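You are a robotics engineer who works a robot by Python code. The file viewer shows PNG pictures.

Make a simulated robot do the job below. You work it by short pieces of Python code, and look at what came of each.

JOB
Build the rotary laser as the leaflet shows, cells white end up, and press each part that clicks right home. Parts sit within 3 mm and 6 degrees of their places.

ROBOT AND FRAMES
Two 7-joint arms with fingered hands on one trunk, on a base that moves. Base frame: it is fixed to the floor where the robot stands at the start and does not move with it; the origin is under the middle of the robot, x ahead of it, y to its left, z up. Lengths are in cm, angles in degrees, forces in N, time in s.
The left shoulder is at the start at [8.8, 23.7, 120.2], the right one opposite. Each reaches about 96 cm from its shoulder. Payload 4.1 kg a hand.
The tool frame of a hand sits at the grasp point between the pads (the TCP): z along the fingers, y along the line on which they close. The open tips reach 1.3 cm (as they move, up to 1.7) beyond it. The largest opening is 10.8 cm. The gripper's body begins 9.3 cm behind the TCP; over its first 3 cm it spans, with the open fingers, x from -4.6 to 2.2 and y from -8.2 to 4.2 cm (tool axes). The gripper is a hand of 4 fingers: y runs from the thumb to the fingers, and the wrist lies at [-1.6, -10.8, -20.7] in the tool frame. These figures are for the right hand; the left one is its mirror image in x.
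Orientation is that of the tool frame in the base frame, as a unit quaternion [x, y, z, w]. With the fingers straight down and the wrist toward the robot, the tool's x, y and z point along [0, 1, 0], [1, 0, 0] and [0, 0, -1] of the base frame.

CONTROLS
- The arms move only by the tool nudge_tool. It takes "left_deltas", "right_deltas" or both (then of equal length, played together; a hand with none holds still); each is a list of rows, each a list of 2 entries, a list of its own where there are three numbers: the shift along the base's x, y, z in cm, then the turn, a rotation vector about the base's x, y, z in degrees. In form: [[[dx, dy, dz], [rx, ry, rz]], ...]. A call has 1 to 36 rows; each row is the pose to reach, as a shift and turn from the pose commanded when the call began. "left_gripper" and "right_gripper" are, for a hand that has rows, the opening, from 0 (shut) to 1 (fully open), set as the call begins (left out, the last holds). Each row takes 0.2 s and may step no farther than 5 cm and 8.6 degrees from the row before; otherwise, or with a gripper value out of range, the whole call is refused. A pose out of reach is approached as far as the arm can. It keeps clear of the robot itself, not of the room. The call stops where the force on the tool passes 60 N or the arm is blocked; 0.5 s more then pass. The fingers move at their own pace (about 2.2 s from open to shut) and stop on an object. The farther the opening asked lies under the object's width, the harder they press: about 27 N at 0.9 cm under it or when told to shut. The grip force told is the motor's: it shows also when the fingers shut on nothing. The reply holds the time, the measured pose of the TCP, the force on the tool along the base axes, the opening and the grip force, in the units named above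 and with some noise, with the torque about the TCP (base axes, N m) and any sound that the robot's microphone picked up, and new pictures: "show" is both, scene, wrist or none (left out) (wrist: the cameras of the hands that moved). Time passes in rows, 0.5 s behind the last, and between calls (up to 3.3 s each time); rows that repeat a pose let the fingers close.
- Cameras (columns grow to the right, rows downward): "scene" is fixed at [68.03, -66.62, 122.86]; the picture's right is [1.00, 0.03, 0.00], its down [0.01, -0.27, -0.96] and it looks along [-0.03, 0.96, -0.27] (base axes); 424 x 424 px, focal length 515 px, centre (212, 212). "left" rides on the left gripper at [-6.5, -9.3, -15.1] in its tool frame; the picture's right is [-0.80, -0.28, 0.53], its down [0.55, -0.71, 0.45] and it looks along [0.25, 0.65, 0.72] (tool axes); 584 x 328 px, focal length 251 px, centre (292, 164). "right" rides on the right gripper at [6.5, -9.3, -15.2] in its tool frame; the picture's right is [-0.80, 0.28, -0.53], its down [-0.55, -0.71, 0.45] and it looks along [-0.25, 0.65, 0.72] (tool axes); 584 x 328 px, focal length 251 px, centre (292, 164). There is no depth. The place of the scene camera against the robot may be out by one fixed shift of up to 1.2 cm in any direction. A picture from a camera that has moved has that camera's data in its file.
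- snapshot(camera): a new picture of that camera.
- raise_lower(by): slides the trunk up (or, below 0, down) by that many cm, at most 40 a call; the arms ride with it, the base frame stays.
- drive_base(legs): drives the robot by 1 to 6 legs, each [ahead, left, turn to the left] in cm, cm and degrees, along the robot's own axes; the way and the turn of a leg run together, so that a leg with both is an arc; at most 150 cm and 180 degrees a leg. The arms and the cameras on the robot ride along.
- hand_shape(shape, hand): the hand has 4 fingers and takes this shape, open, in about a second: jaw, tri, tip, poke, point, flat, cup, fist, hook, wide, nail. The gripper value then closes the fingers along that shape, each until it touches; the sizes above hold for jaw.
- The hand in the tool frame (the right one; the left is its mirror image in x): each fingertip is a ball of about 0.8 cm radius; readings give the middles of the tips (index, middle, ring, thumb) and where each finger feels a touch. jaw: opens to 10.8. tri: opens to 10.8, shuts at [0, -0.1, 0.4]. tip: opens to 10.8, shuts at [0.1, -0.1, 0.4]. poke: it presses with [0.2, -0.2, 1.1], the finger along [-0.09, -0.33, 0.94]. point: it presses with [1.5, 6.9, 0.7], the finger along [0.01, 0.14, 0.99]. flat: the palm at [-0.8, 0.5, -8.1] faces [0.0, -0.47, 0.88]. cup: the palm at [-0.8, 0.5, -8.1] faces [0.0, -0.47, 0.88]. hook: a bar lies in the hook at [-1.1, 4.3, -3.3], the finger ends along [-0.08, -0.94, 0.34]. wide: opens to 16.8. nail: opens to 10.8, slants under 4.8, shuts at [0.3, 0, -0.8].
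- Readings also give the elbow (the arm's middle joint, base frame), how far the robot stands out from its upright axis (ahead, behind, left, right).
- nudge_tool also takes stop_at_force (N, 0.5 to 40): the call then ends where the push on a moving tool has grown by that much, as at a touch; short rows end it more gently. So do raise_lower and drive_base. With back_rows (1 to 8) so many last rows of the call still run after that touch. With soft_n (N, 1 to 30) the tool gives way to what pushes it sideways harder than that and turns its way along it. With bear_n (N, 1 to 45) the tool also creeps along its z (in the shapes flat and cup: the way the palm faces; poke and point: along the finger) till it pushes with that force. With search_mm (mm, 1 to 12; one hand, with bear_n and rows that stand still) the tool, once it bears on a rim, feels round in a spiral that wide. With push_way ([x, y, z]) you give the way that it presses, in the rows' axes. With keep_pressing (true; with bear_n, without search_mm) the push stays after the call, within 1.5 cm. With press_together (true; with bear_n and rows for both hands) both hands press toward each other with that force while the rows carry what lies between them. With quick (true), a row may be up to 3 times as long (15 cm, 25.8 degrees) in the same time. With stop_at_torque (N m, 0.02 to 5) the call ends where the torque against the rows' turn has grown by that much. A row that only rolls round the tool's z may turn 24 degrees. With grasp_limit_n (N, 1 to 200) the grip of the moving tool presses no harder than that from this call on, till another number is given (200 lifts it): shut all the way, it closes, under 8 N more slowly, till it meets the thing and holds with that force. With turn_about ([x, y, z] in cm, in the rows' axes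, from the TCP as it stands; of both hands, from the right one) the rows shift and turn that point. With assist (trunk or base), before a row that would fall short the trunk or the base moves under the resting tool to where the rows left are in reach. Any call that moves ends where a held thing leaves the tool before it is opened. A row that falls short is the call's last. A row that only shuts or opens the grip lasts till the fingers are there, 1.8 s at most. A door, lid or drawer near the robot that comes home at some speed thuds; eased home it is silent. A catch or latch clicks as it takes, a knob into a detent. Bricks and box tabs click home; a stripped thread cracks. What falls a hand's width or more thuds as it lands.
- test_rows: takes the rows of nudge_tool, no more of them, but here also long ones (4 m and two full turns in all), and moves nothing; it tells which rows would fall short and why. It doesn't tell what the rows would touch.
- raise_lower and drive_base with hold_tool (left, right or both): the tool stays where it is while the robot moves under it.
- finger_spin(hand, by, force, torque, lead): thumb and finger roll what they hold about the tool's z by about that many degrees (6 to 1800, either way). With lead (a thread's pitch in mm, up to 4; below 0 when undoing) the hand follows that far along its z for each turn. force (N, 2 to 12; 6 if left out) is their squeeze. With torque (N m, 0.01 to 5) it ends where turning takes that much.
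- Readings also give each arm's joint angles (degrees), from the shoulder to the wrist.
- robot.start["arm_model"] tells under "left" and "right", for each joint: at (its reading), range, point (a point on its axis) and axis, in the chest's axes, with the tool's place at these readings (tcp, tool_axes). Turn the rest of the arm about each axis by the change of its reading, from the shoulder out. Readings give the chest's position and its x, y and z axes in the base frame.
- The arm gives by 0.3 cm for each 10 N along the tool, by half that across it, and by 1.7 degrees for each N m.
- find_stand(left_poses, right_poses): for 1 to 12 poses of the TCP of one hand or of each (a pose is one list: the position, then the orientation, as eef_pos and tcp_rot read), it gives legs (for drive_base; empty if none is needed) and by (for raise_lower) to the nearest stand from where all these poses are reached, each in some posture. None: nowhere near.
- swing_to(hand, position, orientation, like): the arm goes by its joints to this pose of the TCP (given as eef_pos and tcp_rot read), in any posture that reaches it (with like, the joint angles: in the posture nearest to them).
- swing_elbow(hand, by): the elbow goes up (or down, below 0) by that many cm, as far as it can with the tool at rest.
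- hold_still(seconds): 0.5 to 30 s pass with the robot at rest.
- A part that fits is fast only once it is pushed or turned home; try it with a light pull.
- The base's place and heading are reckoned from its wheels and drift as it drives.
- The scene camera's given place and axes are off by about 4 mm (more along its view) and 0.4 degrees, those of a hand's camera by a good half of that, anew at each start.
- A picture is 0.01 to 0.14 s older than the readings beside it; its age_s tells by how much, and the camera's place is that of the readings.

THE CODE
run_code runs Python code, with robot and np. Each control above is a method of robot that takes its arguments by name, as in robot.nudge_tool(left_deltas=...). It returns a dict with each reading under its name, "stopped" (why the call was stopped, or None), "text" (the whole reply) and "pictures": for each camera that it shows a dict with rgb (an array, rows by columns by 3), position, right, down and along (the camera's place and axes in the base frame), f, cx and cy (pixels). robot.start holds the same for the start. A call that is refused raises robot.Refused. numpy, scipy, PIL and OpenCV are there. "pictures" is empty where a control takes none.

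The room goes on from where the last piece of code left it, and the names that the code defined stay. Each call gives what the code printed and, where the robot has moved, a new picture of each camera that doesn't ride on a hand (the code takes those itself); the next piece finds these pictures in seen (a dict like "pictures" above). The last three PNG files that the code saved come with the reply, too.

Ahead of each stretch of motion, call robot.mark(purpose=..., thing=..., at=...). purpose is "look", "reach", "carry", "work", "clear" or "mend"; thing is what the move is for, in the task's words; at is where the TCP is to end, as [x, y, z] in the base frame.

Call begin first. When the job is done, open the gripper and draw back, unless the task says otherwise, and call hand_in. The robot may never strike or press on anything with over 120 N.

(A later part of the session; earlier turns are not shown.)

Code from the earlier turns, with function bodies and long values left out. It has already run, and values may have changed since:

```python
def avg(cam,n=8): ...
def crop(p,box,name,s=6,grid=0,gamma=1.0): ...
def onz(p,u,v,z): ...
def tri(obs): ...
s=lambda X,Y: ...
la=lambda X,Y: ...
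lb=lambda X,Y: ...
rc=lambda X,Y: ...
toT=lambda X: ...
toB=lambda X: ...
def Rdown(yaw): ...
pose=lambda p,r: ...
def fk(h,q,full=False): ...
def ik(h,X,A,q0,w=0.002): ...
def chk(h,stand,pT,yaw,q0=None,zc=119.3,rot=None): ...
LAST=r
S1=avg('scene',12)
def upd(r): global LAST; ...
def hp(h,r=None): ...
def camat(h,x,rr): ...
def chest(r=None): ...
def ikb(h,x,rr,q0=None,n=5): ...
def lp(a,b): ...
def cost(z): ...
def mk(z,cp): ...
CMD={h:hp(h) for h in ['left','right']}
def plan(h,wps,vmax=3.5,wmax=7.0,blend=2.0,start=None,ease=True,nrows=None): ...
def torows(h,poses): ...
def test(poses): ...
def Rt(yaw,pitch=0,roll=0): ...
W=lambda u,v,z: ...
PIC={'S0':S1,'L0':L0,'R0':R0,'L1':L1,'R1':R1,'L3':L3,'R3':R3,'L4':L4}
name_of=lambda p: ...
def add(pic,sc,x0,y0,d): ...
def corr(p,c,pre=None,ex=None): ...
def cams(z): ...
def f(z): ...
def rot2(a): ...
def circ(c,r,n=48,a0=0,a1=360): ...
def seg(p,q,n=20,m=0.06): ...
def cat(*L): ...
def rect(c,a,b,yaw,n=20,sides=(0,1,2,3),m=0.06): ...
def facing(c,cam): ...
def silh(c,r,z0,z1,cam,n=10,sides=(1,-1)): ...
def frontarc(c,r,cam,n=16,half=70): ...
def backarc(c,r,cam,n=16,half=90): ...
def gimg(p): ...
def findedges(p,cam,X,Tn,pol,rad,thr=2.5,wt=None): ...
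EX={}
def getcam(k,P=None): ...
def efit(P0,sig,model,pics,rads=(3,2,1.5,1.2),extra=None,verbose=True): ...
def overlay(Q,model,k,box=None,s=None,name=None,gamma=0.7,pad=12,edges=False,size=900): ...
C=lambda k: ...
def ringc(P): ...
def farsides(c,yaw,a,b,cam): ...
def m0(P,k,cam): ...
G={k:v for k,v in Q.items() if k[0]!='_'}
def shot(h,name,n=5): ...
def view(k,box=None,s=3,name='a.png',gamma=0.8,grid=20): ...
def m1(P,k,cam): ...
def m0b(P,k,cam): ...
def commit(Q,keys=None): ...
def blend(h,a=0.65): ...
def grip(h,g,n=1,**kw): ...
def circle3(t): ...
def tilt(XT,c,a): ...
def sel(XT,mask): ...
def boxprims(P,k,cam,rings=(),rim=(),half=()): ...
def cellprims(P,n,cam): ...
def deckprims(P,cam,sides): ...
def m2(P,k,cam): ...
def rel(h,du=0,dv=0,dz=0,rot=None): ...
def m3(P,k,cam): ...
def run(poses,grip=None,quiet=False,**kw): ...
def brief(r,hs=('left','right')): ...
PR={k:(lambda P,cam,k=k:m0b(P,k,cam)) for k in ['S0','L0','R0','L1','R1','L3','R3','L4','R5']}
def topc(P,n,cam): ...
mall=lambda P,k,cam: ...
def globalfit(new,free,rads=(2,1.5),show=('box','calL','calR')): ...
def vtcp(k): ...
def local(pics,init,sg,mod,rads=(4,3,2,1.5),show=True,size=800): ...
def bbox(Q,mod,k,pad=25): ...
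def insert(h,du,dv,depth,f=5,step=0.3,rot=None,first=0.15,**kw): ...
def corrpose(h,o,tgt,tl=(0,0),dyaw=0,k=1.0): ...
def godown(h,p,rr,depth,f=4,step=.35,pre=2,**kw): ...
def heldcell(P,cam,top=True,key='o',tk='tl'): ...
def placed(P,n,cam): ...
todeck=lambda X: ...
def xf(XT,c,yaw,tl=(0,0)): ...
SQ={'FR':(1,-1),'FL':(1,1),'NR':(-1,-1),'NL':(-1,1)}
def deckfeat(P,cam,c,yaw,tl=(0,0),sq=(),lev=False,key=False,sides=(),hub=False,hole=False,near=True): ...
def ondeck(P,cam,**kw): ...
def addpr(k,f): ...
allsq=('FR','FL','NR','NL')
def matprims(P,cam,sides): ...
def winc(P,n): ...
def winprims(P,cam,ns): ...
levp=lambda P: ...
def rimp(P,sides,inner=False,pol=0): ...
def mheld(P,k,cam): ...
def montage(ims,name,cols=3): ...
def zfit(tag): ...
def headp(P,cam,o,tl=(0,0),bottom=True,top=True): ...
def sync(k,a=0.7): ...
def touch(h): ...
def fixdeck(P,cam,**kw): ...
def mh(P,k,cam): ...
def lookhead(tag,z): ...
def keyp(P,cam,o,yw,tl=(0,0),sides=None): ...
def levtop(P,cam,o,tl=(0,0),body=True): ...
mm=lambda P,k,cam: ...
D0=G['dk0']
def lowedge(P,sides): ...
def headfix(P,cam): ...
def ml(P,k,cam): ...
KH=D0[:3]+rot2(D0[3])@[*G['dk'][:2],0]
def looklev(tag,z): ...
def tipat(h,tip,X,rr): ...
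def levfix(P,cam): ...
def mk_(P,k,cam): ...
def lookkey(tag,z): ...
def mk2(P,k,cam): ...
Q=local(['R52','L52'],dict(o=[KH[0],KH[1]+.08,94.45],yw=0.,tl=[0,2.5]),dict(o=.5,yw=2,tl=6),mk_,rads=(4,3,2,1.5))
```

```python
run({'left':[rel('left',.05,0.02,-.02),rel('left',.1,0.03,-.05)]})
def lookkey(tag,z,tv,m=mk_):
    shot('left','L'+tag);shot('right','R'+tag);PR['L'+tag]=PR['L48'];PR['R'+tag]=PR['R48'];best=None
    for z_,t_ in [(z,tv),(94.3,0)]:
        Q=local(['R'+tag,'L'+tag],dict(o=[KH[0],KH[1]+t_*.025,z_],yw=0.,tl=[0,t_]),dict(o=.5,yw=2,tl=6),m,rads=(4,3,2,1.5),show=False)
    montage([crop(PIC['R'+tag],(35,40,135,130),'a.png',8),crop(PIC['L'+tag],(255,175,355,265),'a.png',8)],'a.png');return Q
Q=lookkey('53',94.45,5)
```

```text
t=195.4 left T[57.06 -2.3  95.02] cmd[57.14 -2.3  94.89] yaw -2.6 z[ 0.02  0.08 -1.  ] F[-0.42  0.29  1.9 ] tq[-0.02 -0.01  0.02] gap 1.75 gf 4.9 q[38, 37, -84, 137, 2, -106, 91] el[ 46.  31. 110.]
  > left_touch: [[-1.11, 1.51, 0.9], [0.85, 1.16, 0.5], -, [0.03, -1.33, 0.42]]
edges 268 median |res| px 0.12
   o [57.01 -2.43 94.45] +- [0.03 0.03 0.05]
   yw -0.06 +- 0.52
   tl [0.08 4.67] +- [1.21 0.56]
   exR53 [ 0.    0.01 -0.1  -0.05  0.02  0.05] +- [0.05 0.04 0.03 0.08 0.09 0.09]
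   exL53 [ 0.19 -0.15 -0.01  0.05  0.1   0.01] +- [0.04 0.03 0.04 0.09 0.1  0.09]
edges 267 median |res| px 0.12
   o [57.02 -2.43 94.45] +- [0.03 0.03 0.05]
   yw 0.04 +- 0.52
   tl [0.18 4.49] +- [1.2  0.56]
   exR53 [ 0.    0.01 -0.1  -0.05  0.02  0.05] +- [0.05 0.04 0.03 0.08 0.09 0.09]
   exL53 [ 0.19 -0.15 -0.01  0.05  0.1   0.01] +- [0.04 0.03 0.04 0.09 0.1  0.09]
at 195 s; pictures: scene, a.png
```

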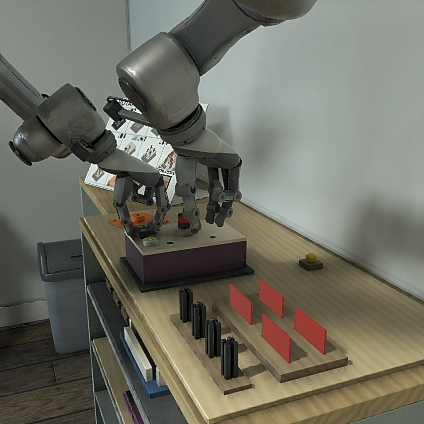

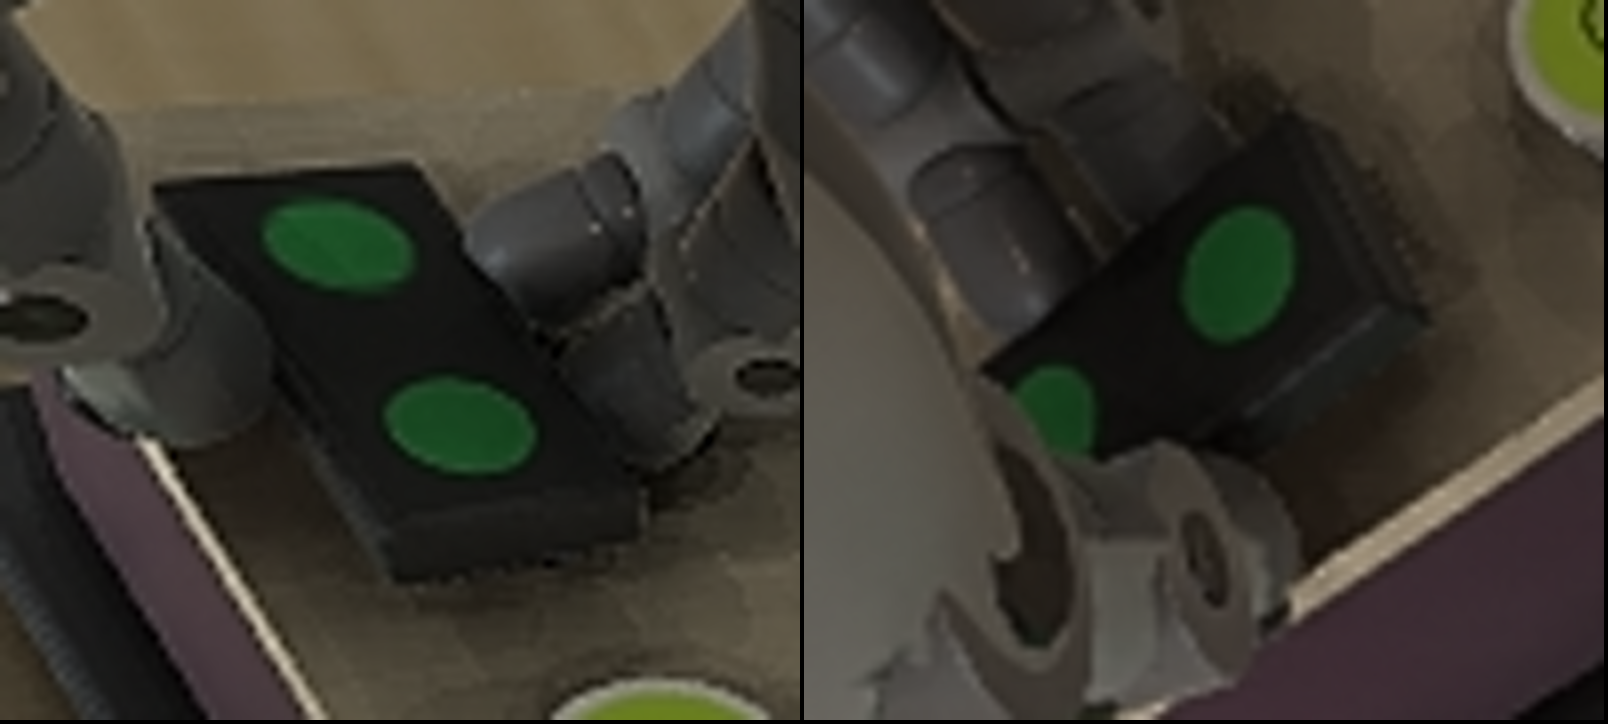

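```python
run({'left':[rel('left',0,0,.08)]*4},grip={'left':0.28})
Q=lookkey('54',94.43,6,mk2)
```

```text
t=197.4 left T[57.12 -2.35 94.95] cmd[57.14 -2.3  94.97] yaw -2.5 z[ 0.02  0.08 -1.  ] F[-0.09  0.04  2.7 ] tq[-0.01 -0.09  0.08] gap 3.08 gf 0.0 q[38, 37, -84, 136, 2, -106, 91] el[ 46.  32. 110.]
  > left_mean force: [-0.19, 0.73, 2.01]
  > left_touch: [[-1.47, 2.53, 1.41], -, -, -]
edges 278 median |res| px 0.13
   o [57.06 -2.53 94.2 ] +- [0.03 0.04 0.05]
   yw -0.73 +- 0.5
   tl [0.16 0.46] +- [1.32 0.59]
   exR54 [-0.    0.01 -0.1  -0.04  0.02  0.04] +- [0.05 0.04 0.03 0.09 0.09 0.09]
   exL54 [ 0.09 -0.02 -0.06  0.01  0.04  0.01] +- [0.04 0.03 0.04 0.09 0.1  0.09]
edges 274 median |res| px 0.12
   o [57.05 -2.56 94.23] +- [0.03 0.04 0.05]
   yw -0.76 +- 0.5
   tl [1.01 0.36] +- [1.32 0.61]
   exR54 [-0.    0.01 -0.1  -0.04  0.02  0.04] +- [0.05 0.04 0.03 0.09 0.09 0.09]
   exL54 [ 0.09 -0.02 -0.06  0.01  0.05  0.01] +- [0.04 0.03 0.04 0.09 0.1  0.09]
at 197 s; pictures: scene, a.png
```

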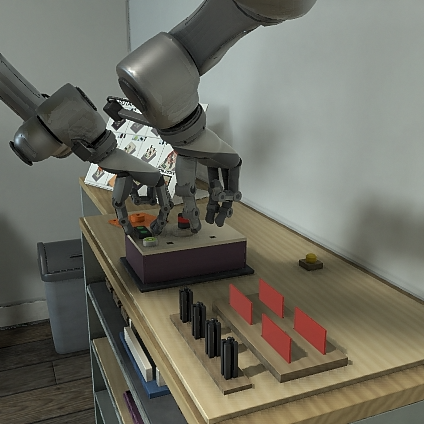

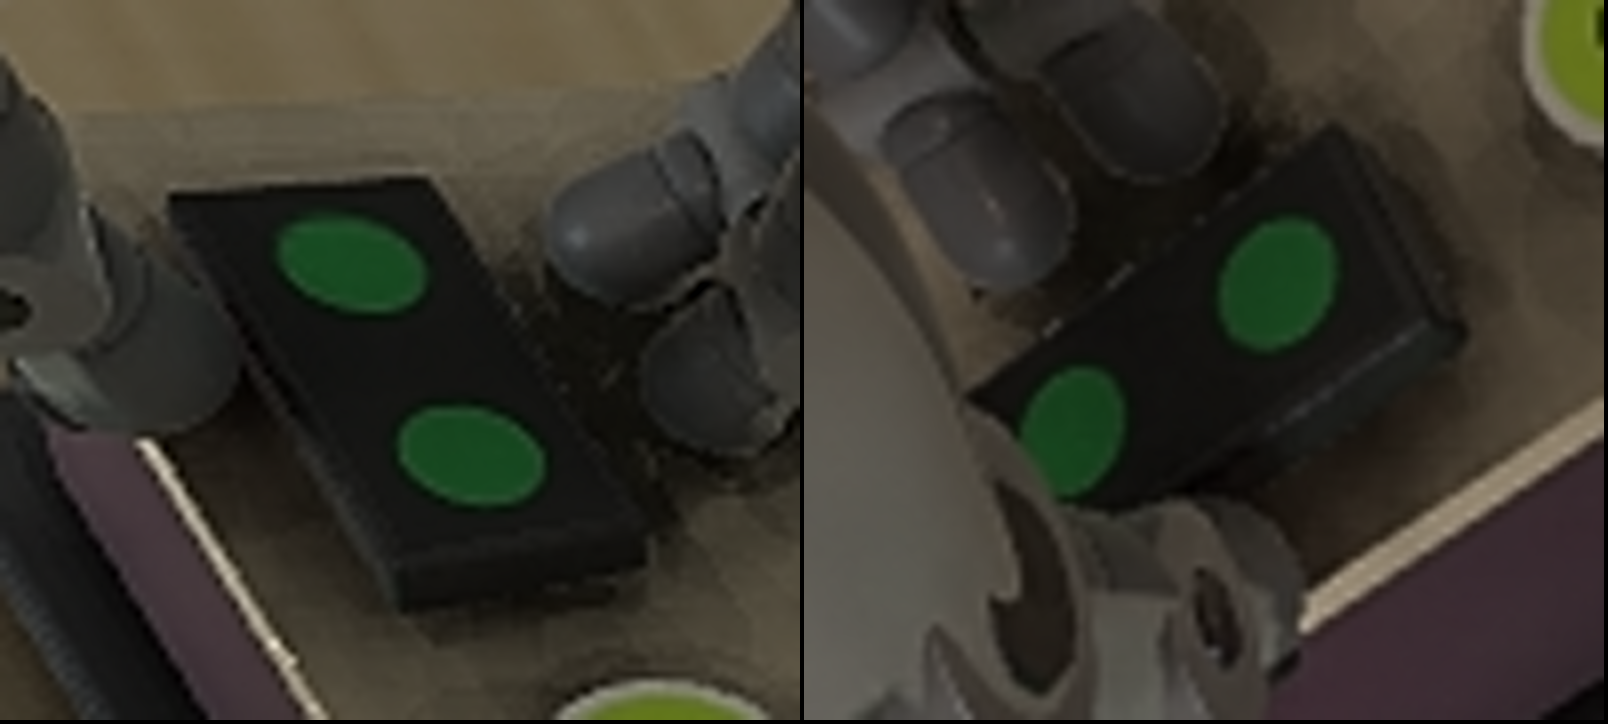

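```python
robot.mark(purpose="work",thing="the keypad",at=W(54.6,-1.4,95.8).tolist())
CMD['left']=(vtcp('L54')[0],CMD['left'][1])
c0=toT(CMD['left'][0]);rr=CMD['left'][1]
tip=rr.apply([-1.25,2.45,1.35])
pp=W(57.04,-2.57,94.22+.3+.35)-tip;print(toT(pp))
ps=plan('left',[(W(c0[0],c0[1],96.5),rr),(pp+[0,0,.1],rr)],vmax=1.2,blend=1)+[(pp-[0,0,z],rr) for z in np.arange(0.1,1.0,.12)]
run({'left':ps},stop_at_force=7)
shot('right','R55');_=view('R55',box=(20,30,150,140),s=7)
```

```text
[54.63 -1.33 96.3 ]
t=200.8 left T[54.54 -1.1  95.81] cmd[54.54 -1.1  95.73] yaw -2.5 z[ 0.02  0.08 -1.  ] F[-0.1   0.26  2.5 ] tq[-0.01 -0.03  0.01] gap 3.07 gf 0.1 q[36, 38, -86, 141, -1, -109, 92] el[ 45.  32. 109.]
  > left_touch: [[-1.35, 2.32, 1.38], -, -, -]
  > heard: snap
  > stopped in row 12 (left hand): the force on the tool changed by as much as was asked; the commanded pose now lies on the row's line, as far along as the tool got
at 201 s; pictures: scene, a.png
```

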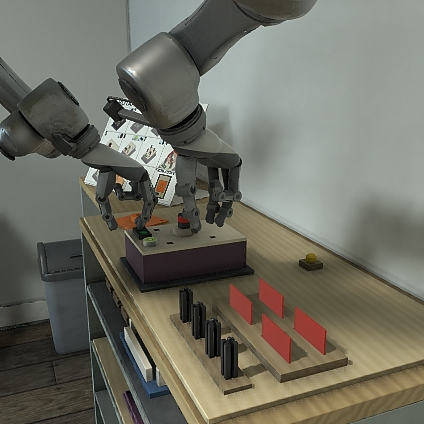

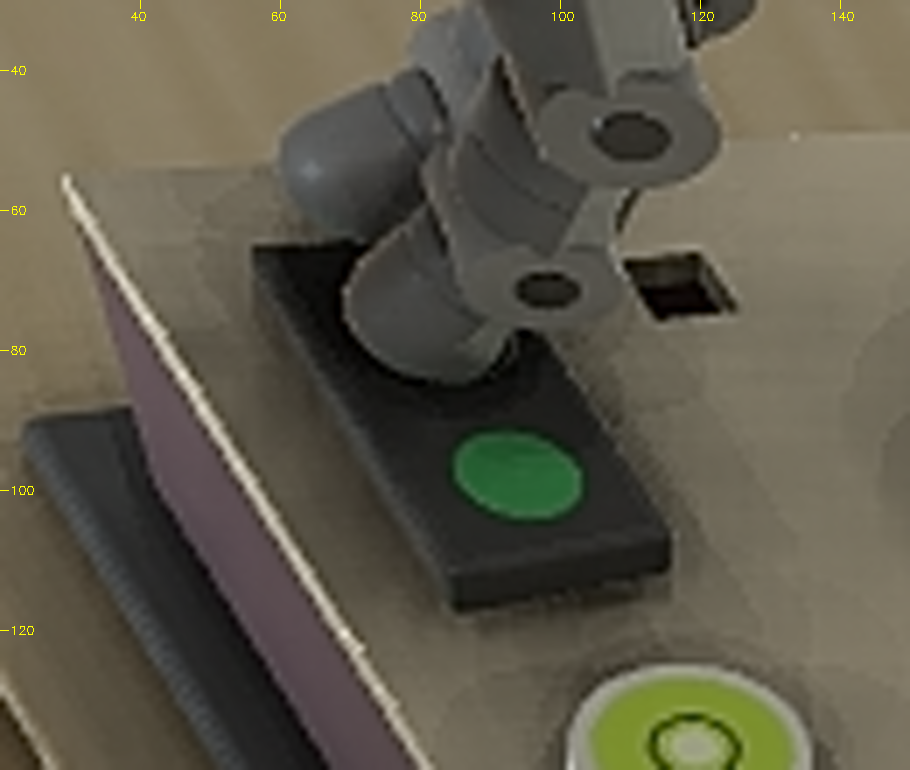

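```python
ims=[crop(PIC['L33'],(460,10,515,105),'a.png',9,gamma=.5),crop(PIC['R48'],(190,288,245,328),'a.png',12,gamma=.5),crop(S1,(205,315,245,385),'a.png',12,gamma=.5),crop(PIC['R3'],(95,292,140,328),'a.png',14,gamma=.5),crop(PIC['L10'],(445,0,495,55),'a.png',10,gamma=.5),crop(PIC['R1'],(118,295,180,328),'a.png',11,gamma=.5)]
montage(ims,'a.png')
for nm,o in dict(pin=[('L33',479.5,60),('R48',231.5,312.5),('R3',117.5,312),('S0',186,287.7)]).items():
    X,e=tri([(C(k),u,v) for k,u,v in o]);print(nm,toT(X),e)
```

```text
pin [ 57.4  -25.14  92.26] [array([-1.3, -2.7]), array([-4. , -1.4]), array([0.7, 0.6]), array([0.5, 0.5])]
at 201 s; pictures: a.png
```

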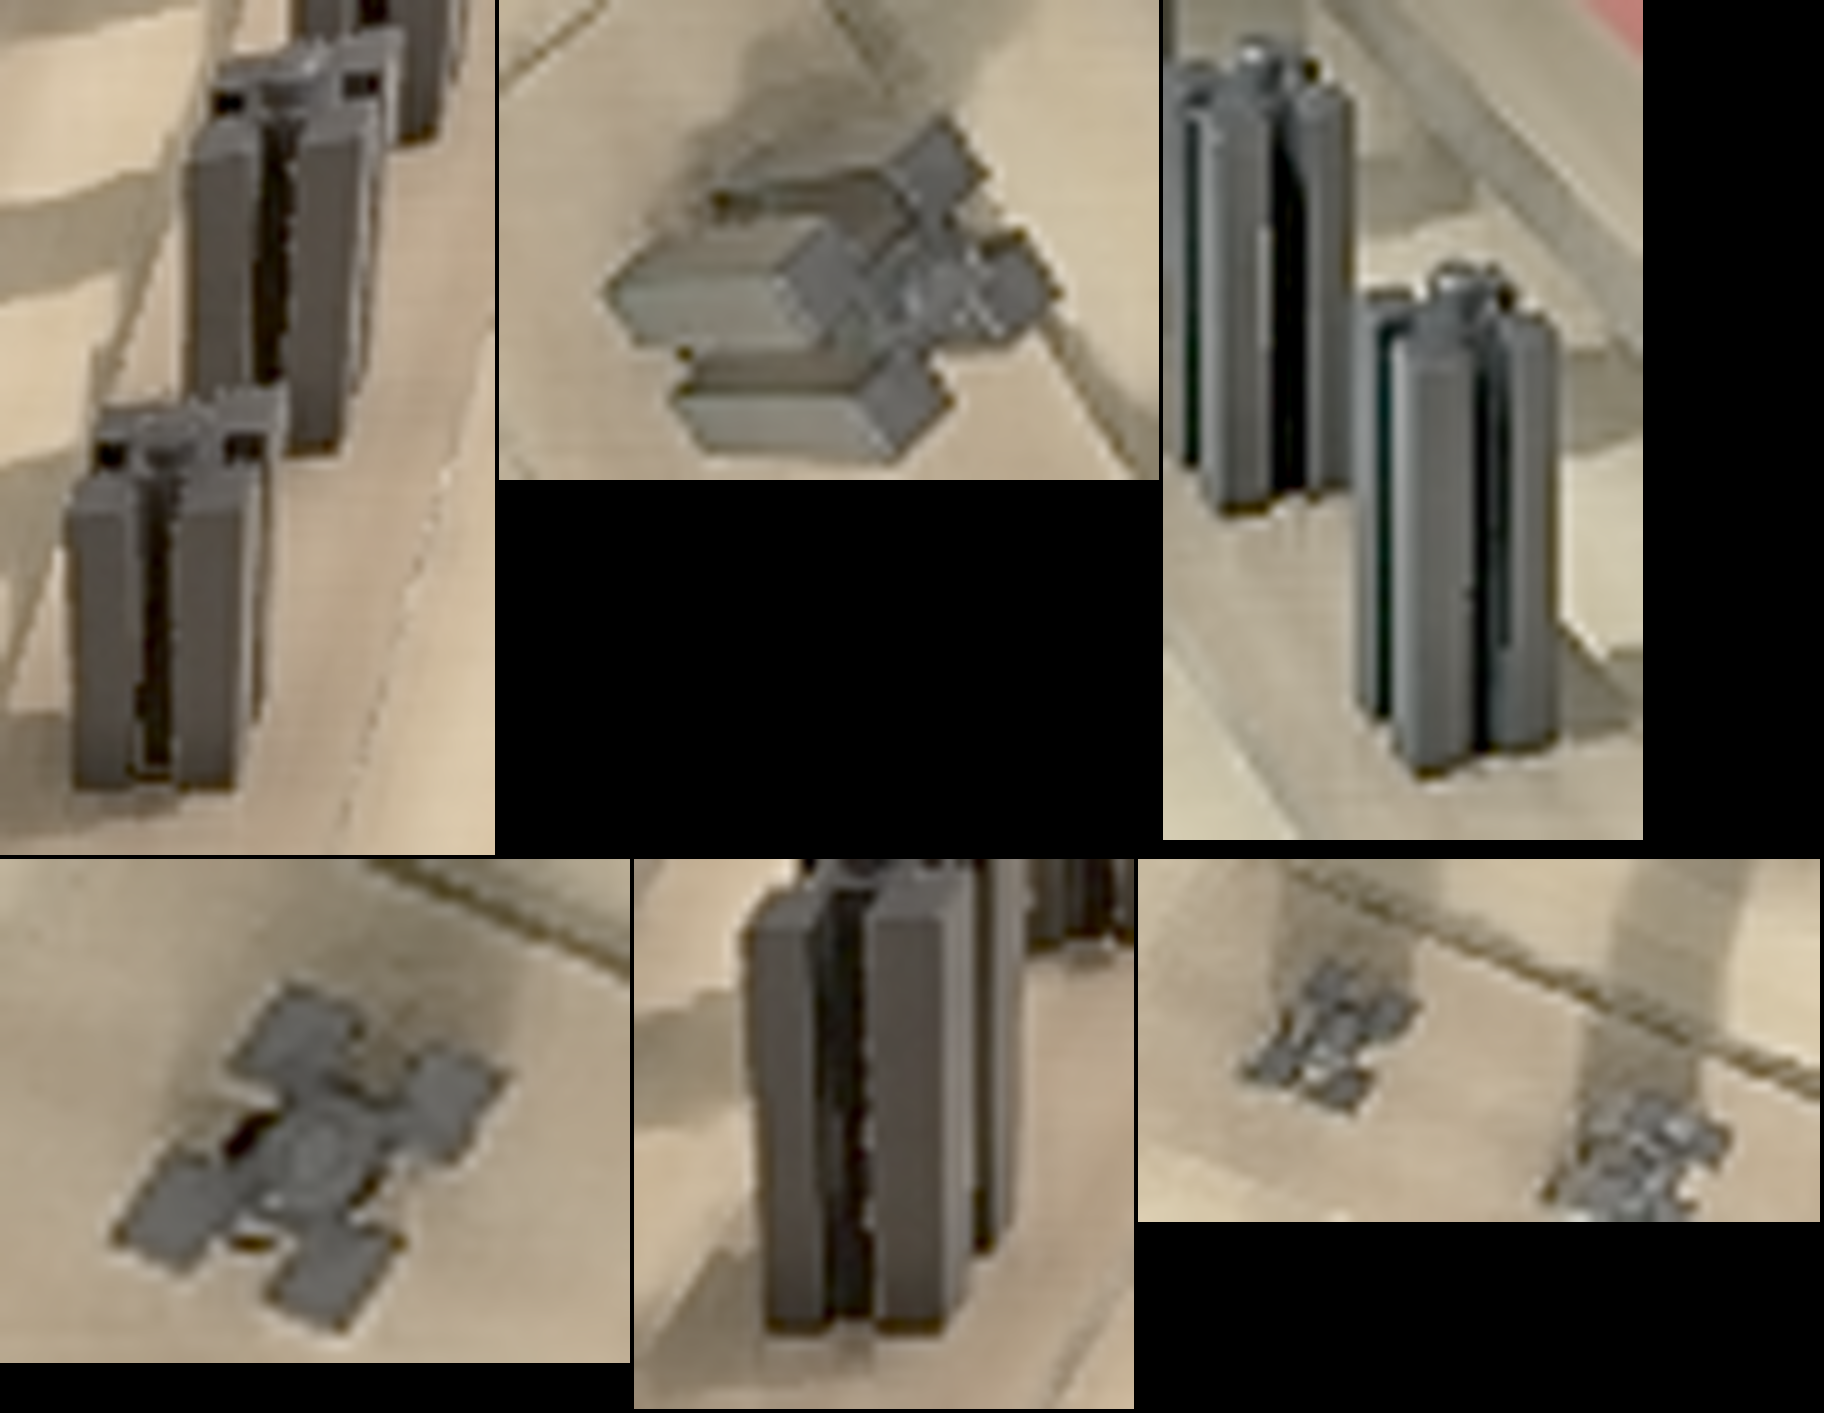

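```python
G.update(pd=np.array([2.0,0.6,4.65]),prk=np.array([57.35,-25.15,5.0,87.25]))
def postp(P,cam,o,yw,tl=(0,0),top=True,bottom=True,zr=(0.1,0.95),grooves=True):
    """o = centre of the post's shoulder (its underside)"""
    a,g,H=P['pd'];h=a/2;cl=rot2(-yw)@(toT(cam['position'])-np.array(o,float));su,sv=np.sign(cl[0]),np.sign(cl[1]);L=[]
    z0,z1=zr[0]*H,zr[1]*H
    def vert(x,y,up,pol):
        p,q=[x,y,z0],[x,y,z1];L.append(('pv',xf(seg(p,q,9,0) if up else seg(q,p,9,0),o,yw,tl),pol))
    if abs(cl[0])>h and abs(cl[1])>h: cs=[(su*h,-sv*h),(-su*h,sv*h)]
    elif abs(cl[1])>h: cs=[(h,sv*h),(-h,sv*h)]
    else: cs=[(su*h,h),(su*h,-h)]
    for x,y in cs: vert(x,y,cl[0]*y-cl[1]*x>0,-1)
    for i,(near,) in enumerate([(cl[0]>h,),(cl[1]>h,),(cl[0]<-h,),(cl[1]<-h,)]):
        if (near and bottom) or (not near and top):
            X,Tn=rect([0,0,0 if near else H],a,a,0,10,(i,),m=.07);keep=[0,1,2,7,8,9]
            L.append(('pe',xf((X[keep],Tn[keep]),o,yw,tl),-1))
    return L
def rackpost(P,i): r=P['prk'];return np.array([r[0],r[1]-i*r[2],r[3]])
PS={'L33':(0,),'R48':(0,),'R3':(0,),'S0':(0,1,2,3),'L10':(0,),'R0':(0,1,2,3)}
mm=lambda P,k,cam:sum([postp(P,cam,rackpost(P,i),P.get('pyw',0),top=k!='L33',zr=(.1,.5) if k=='S0' else (.1,.9)) for i in PS[k]],[])
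Q=efit({**G,'pyw':0.},dict(pd=[.1,.001,.3],prk=.3,pyw=2),mm,list(PS),rads=(3,2,1.5));commit(Q,['pd','prk'])
montage([overlay(Q,mm,k,size=500,gamma=.5) for k in PS],'b.png',3)
robot.mark(purpose="reach",thing="a post",at=W(*rackpost(G,0)[:2],91.5).tolist())
r=robot.hand_shape(shape='tip',hand='right');upd(r);print(r['right_fingertips'])
sync('R54',.8)
c0=toT(CMD['left'][0])
pl=plan('left',[(W(c0[0],c0[1]+.5,100),Rt(-4),2.2),(W(70,13,102),Rt(-55))],vmax=3.5,blend=2)
u,v,_=rackpost(G,0)
pr=plan('right',[(W(u,v,98.5),Rt(0)),(W(u,v,94.8),Rt(0),1.2)],vmax=2,wmax=5,blend=2)
test({'left':pl,'right':pr})
```

```text
edges 423 median |res| px 0.18
   pd [1.61 0.6  4.32] +- [0.01 0.   0.03]
   prk [ 57.37 -25.15   5.01  87.32] +- [0.01 0.01 0.01 0.02]
   pyw -0.2 +- 0.45
[[0.07, 6.14, 0.29], [-0.99, -0.36, -4.76], [-2.66, -0.85, -6.07], [-0.76, -6.09, 0.21]]
sync right [ 0.07 -0.16 -0.17] [-0.    0.04 -0.05]
12 rows: every row is in reach
left fingertips at the last pose, as now bent (base frame): [[60.2, 38.4, 101.7], [61.2, 40.0, 101.7], [59.4, 43.1, 108.1], [56.7, 41.6, 101.8]]
right fingertips at the last pose, as now bent (base frame): [[68.1, 2.9, 94.5], [62.7, -0.7, 99.6], [62.9, -2.5, 100.8], [57.2, -2.8, 94.6]]
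at 202 s; pictures: scene, b.png
```

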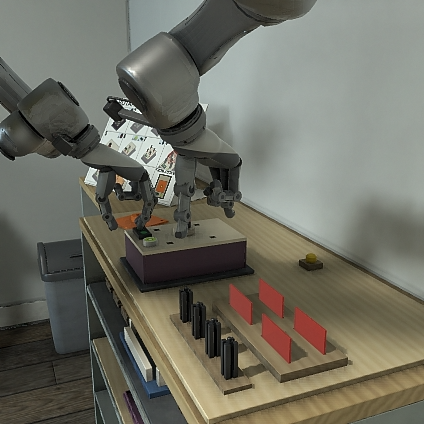

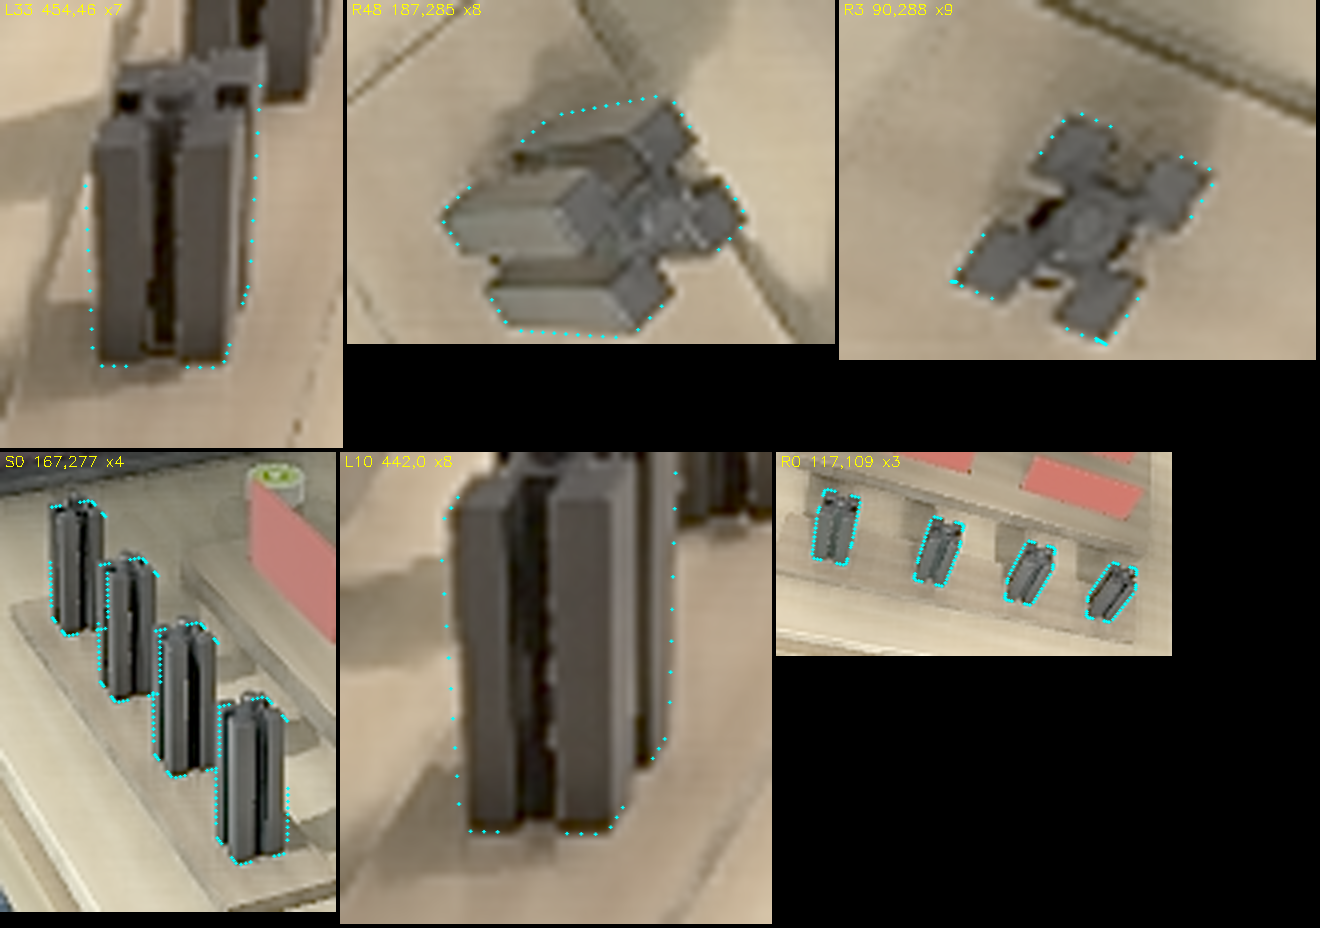

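```python
pr=plan('right',[(W(u,v,98.5),Rt(0)),(W(u,v,94.3),Rt(0),1.2)],vmax=2,wmax=5,blend=2)
run({'left':pl,'right':pr},grip={'right':0.27})
shot('right','R56');shot('left','L56');view('R56');view('L56',name='b.png');print(LAST['right_fingertips'])
```

```text
t=204.8 left T[ 69.97  13.14 102.14] cmd[ 70.  13. 102.] yaw -55.1 z[ 0. -0. -1.] F[-0.53 -0.2  -0.8 ] tq[-0.02  0.03 -0.03] gap 3.02 gf 0.0 q[20, 45, -18, 124, 62, -80, -7] el[ 38.  39. 110.]
t=204.8 right T[ 57.17 -25.05  94.31] cmd[ 57.37 -25.15  94.3 ] yaw -0.2 z[-0.  0. -1.] F[0.11 0.5  0.  ] tq[-0.03  0.01 -0.01] gap 2.99 gf 0.0 q[57, 54, -82, 135, -156, 86, -82] el[ 51. -59. 125.]
[[0.0, 2.25, 0.41], [-1.06, -0.36, -5.05], [-2.66, -0.85, -6.07], [-0.11, -2.33, 0.28]]
at 205 s; pictures: scene, a.png, b.png
```

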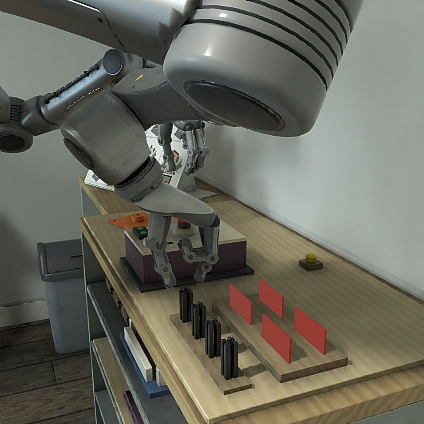

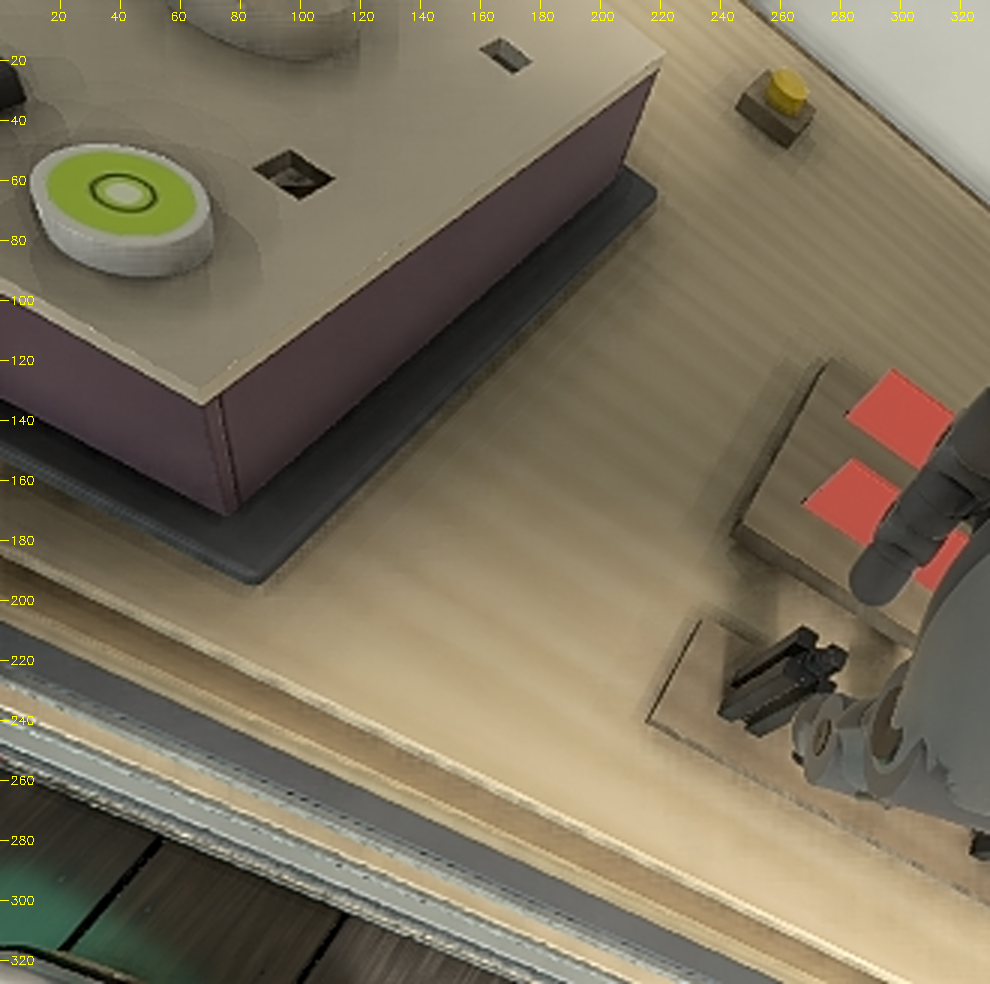

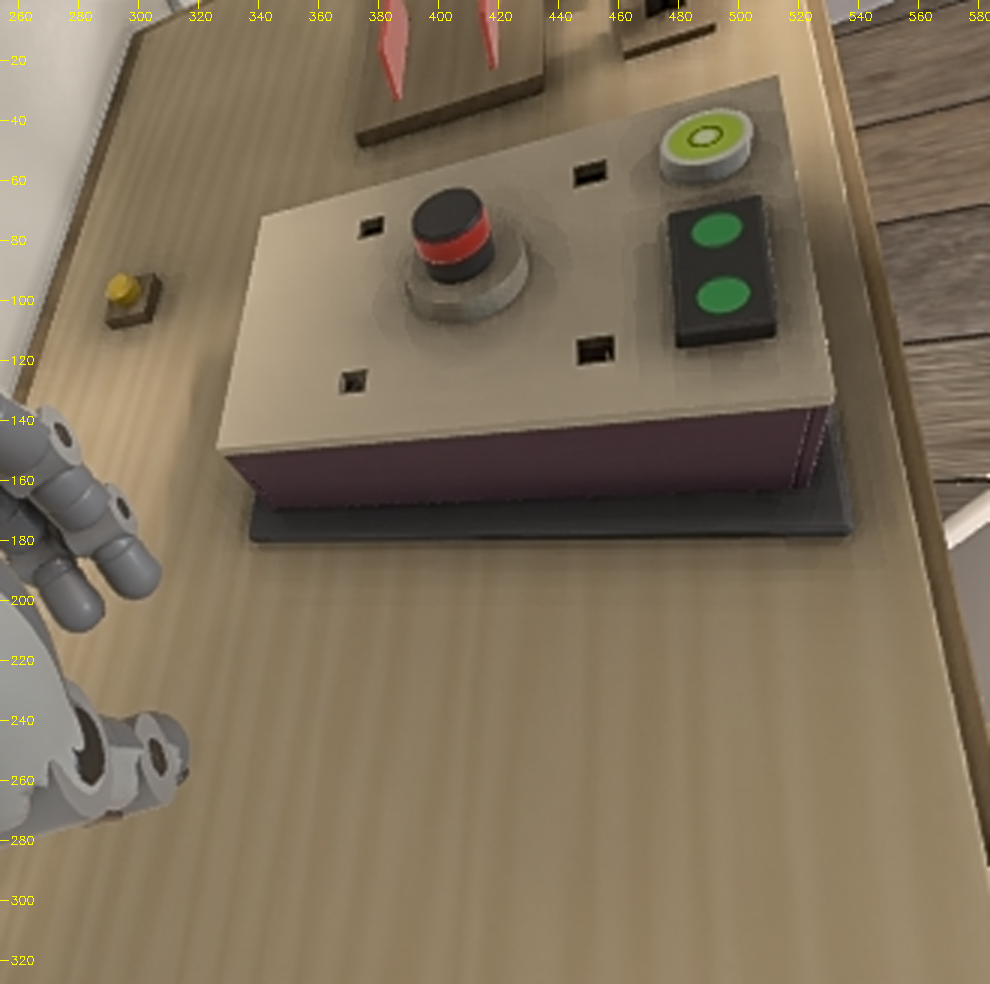

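```python
def keyfix(P,cam,**kw): return keyp(P,cam,P['keyo'],-0.3,**kw)
G['keyo']=np.array([57.04,-2.58,94.1])
PR['L56']=lambda P,cam:fixdeck(P,cam,sq=allsq,sides=(0,3))+lowedge(P,(1,))+levfix(P,cam)+keyfix(P,cam)
PR['R56']=lambda P,cam:fixdeck(P,cam,sq=('NR','FR'))+lowedge(P,(2,3))+levfix(P,cam)+postp(P,cam,rackpost(P,0),0)
Q=local(['R56','L56'],{},dict(keyo=.2,prk=[.05,.05,.001,.05]),lambda P,k,cam:[],show=False);commit(Q,['keyo'])
sync('R56',.8)
HOLE={n:D0[:3]+rot2(D0[3])@[s_[0]*4.0,s_[1]*4.0,0] for n,s_ in SQ.items()}
def pickpost(i):
    u,v,_=rackpost(G,i)
    run({'right':plan('right',[(W(u,v,90.7),Rt(0))],vmax=1.3)},stop_at_force=5)
    assert not LAST['stopped']
    grip('right',0.0,n=2,grasp_limit_n=16);t=touch('right');assert len(t)==2
pickpost(0)
shot('right','R57');_=view('R57',box=(230,170,330,270),s=8,gamma=.6)
```

```text
edges 288 median |res| px 0.15
   keyo [57.04 -2.6  94.13] +- [0.02 0.09 0.11]
   prk [ 57.36 -25.17   5.01  87.34] +- [0.03 0.03 0.   0.04]
   exR56 [ 0.03 -0.07 -0.08 -0.04 -0.02  0.1 ] +- [0.04 0.04 0.03 0.08 0.1  0.09]
   exL56 [ 0.    0.05 -0.09 -0.01  0.01  0.06] +- [0.05 0.05 0.04 0.08 0.09 0.07]
sync right [-0.12 -0.12 -0.05] [-0.11  0.15 -0.09]
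t=206.8 right T[ 57.18 -24.94  90.79] cmd[ 57.37 -25.15  90.7 ] yaw -0.2 z[-0.  0. -1.] F[ 0.07  0.41 -0.3 ] tq[ 0.03 -0.03 -0.03] gap 2.99 gf 0.1 q[54, 52, -84, 132, -160, 84, -82] el[ 50. -58. 122.]
t=208.7 right T[ 57.2  -24.95  90.83] cmd[ 57.37 -25.15  90.7 ] yaw -0.2 z[-0.  0. -1.] F[ 0.77 -0.23  0.8 ] tq[ 0.01  0.01 -0.04] gap 1.14 gf 16.0 q[54, 52, -84, 132, -160, 84, -82] el[ 50. -58. 122.]
  > right_mean force: [0.24, -0.1, 0.23]
  > right_touch: [[0.29, 0.85, 0.32], -, -, [0.12, -0.73, 0.18]]
right touch [[0.29, 0.85, 0.32], [0.12, -0.73, 0.18]] [[0.36, 0.98, 0.34], [-0.95, -0.38, -6.06], [-2.71, -0.75, -6.82], [0.06, -0.91, 0.24]]
at 209 s; pictures: scene, a.png
```

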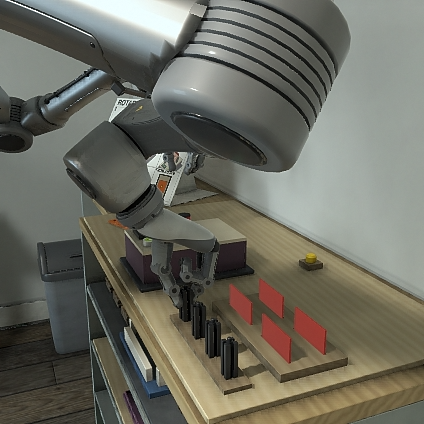

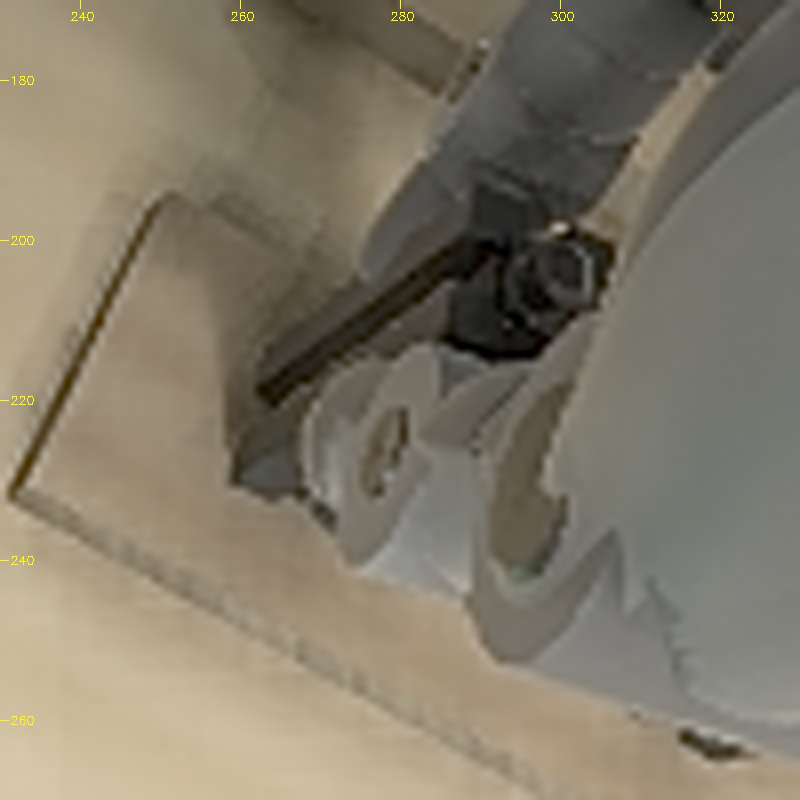

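```python
def carrypost(i,n,via=None):
    u,v,_=rackpost(G,i);hu,hv,_=HOLE[n]
    robot.mark(purpose="carry",thing="a post",at=W(hu,hv,96.6).tolist())
    wp=[(W(u,v,92.5),Rt(0),1.2),(W(u,v,97),Rt(0),3),(W(u+(hu-u)*.25,v+(hv-v)*.25,102),Rt(0),4),(W(hu,hv,102),Rt(0)),(W(hu,hv,97.65),Rt(0),1.4)]
    run({'right':plan('right',wp,vmax=4.4,blend=2)})
carrypost(0,'FL')
shot('right','R58');shot('left','L58');PIC['S58']=avg('scene',8)
montage([view('R58',box=(190,130,330,290),s=5,gamma=.6),view('L58',box=(320,40,440,170),s=6,gamma=.6),view('S58',box=(160,180,230,250),s=9,gamma=.6)],'a.png')
```

```text
t=212.9 right T[68.42 -0.49 97.95] cmd[68.34 -0.6  97.65] yaw -0.2 z[-0.  0. -1.] F[-0.16 -0.37 -0.5 ] tq[0.   0.   0.01] gap 1.09 gf 16.3 q[71, 18, -75, 98, -145, 90, -88] el[ 60. -35. 125.]
  > right_touch: [[0.23, 0.88, 0.34], -, -, [0.19, -0.78, 0.15]]
at 213 s; pictures: scene, a.png
```

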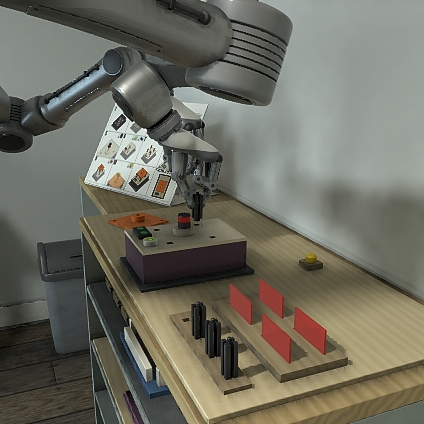

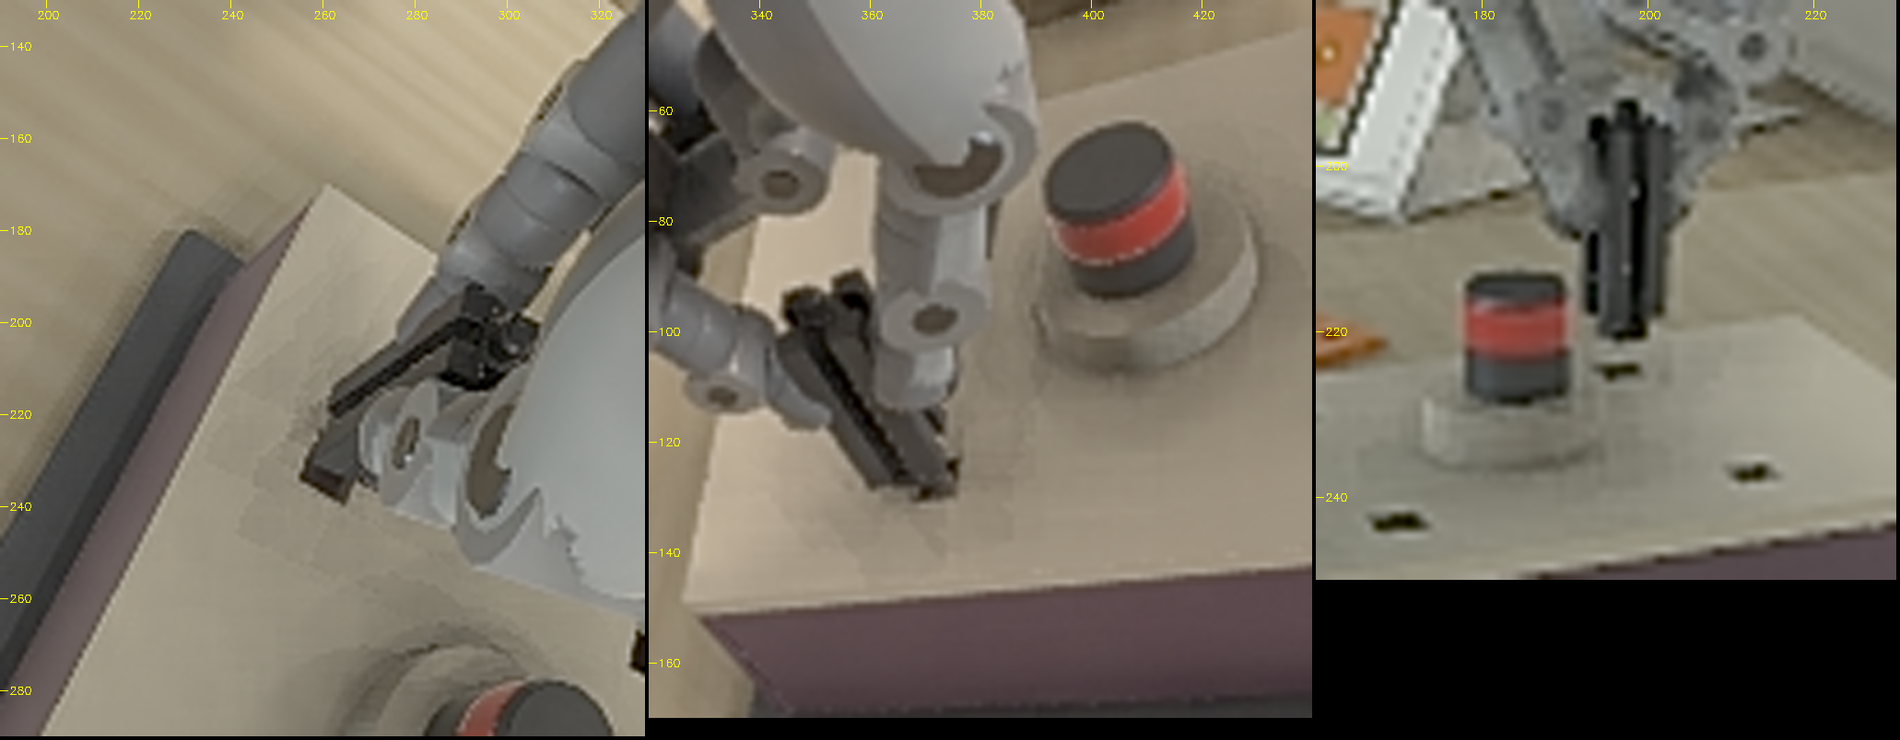

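```python
def sdeck(P,cam,sq=('NR','FR')):
    L=fixdeck(P,cam,sq=sq,sides=(0,))+lowedge(P,(2,3))+headp(P,cam,[64.39,-4.66,94.52])
    b=P['box'];L+=[('ve',seg([b[0]+9.5,b[1]-6.5,88],[b[0]+9.5,b[1]-6.5,92.3],10),0),('ve',seg([b[0]-9.5,b[1]+6.5,92.3],[b[0]-9.5,b[1]+6.5,88],10),0)]
    return L
mm=lambda P,k,cam:sdeck(P,cam,allsq[:3])
Q=efit({**G,'exS58':np.zeros(6)},dict(exS58=[.05]*3+[.05]*3),mm,['S58'],rads=(2,1.5,1.2));EXSC=Q['exS58'].copy()
overlay(Q,mm,'S58',name='b.png',size=1200)
def sshot(tag):
    PIC['S'+tag]=avg('scene',8);EX['S'+tag]=EXSC;return 'S'+tag
EX['S58']=EXSC
def mpost(P,k,cam):
    a=(P,cam,P['o'],P['yw'],P['tl'])
    if k[0]=='R':
        L=postp(*a,zr=(.03,.42));cl=toT(cam['position'])-P['o']
        return [L[0]]+L[2:]
    if k[0]=='L': return postp(*a,zr=(.03,.42))
    return postp(*a,zr=(.03,.42),top=False,bottom=False)+postp(*a,zr=(.85,.98),top=False,bottom=False)
def rland(P,cam,n):
    L=fixdeck(P,cam,sides=(0,1))+lowedge(P,(2,))+keyfix(P,cam)+levfix(P,cam)+headfix(P,cam)+fixdeck(P,cam,sq=n)
    return L
PR['R58']=lambda P,cam:fixdeck(P,cam,sides=(0,))+lowedge(P,(1,))+matprims(P,cam,(1,))+headfix(P,cam)[:1]+headfix(P,cam)[2:3]
PR['L58']=lambda P,cam:fixdeck(P,cam,sq=('NR','NL'),sides=(3,))+lowedge(P,(1,))+levfix(P,cam)+keyfix(P,cam)
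Q=local(['R58','L58','S58'],dict(o=HOLE['FL']+[0.1,.25,1.15],yw=0.,tl=[0,0]),dict(o=.5,yw=4,tl=3),mpost,rads=(3,2,1.5),size=620)
print(Q['o']-HOLE['FL'],toT(vtcp('R58')[0]))
```

```text
edges 148 median |res| px 0.09
   exS58 [ 0.01  0.01 -0.01 -0.01  0.   -0.  ] +- [0.04 0.04 0.05 0.03 0.03 0.05]
edges 266 median |res| px 0.2
   o [68.61 -0.48 94.43] +- [0.03 0.04 0.07]
   yw -0.53 +- 1.44
   tl [-4.49  1.81] +- [1.15 0.63]
   exR58 [ 0.04 -0.07 -0.03  0.01  0.03 -0.04] +- [0.04 0.04 0.04 0.1  0.09 0.09]
   exL58 [ 0.03  0.04 -0.03 -0.01  0.05  0.02] +- [0.05 0.05 0.05 0.08 0.1  0.08]
[0.27 0.12 1.19] [68.44 -0.46 97.88]
at 213 s; pictures: b.png, a.png
```

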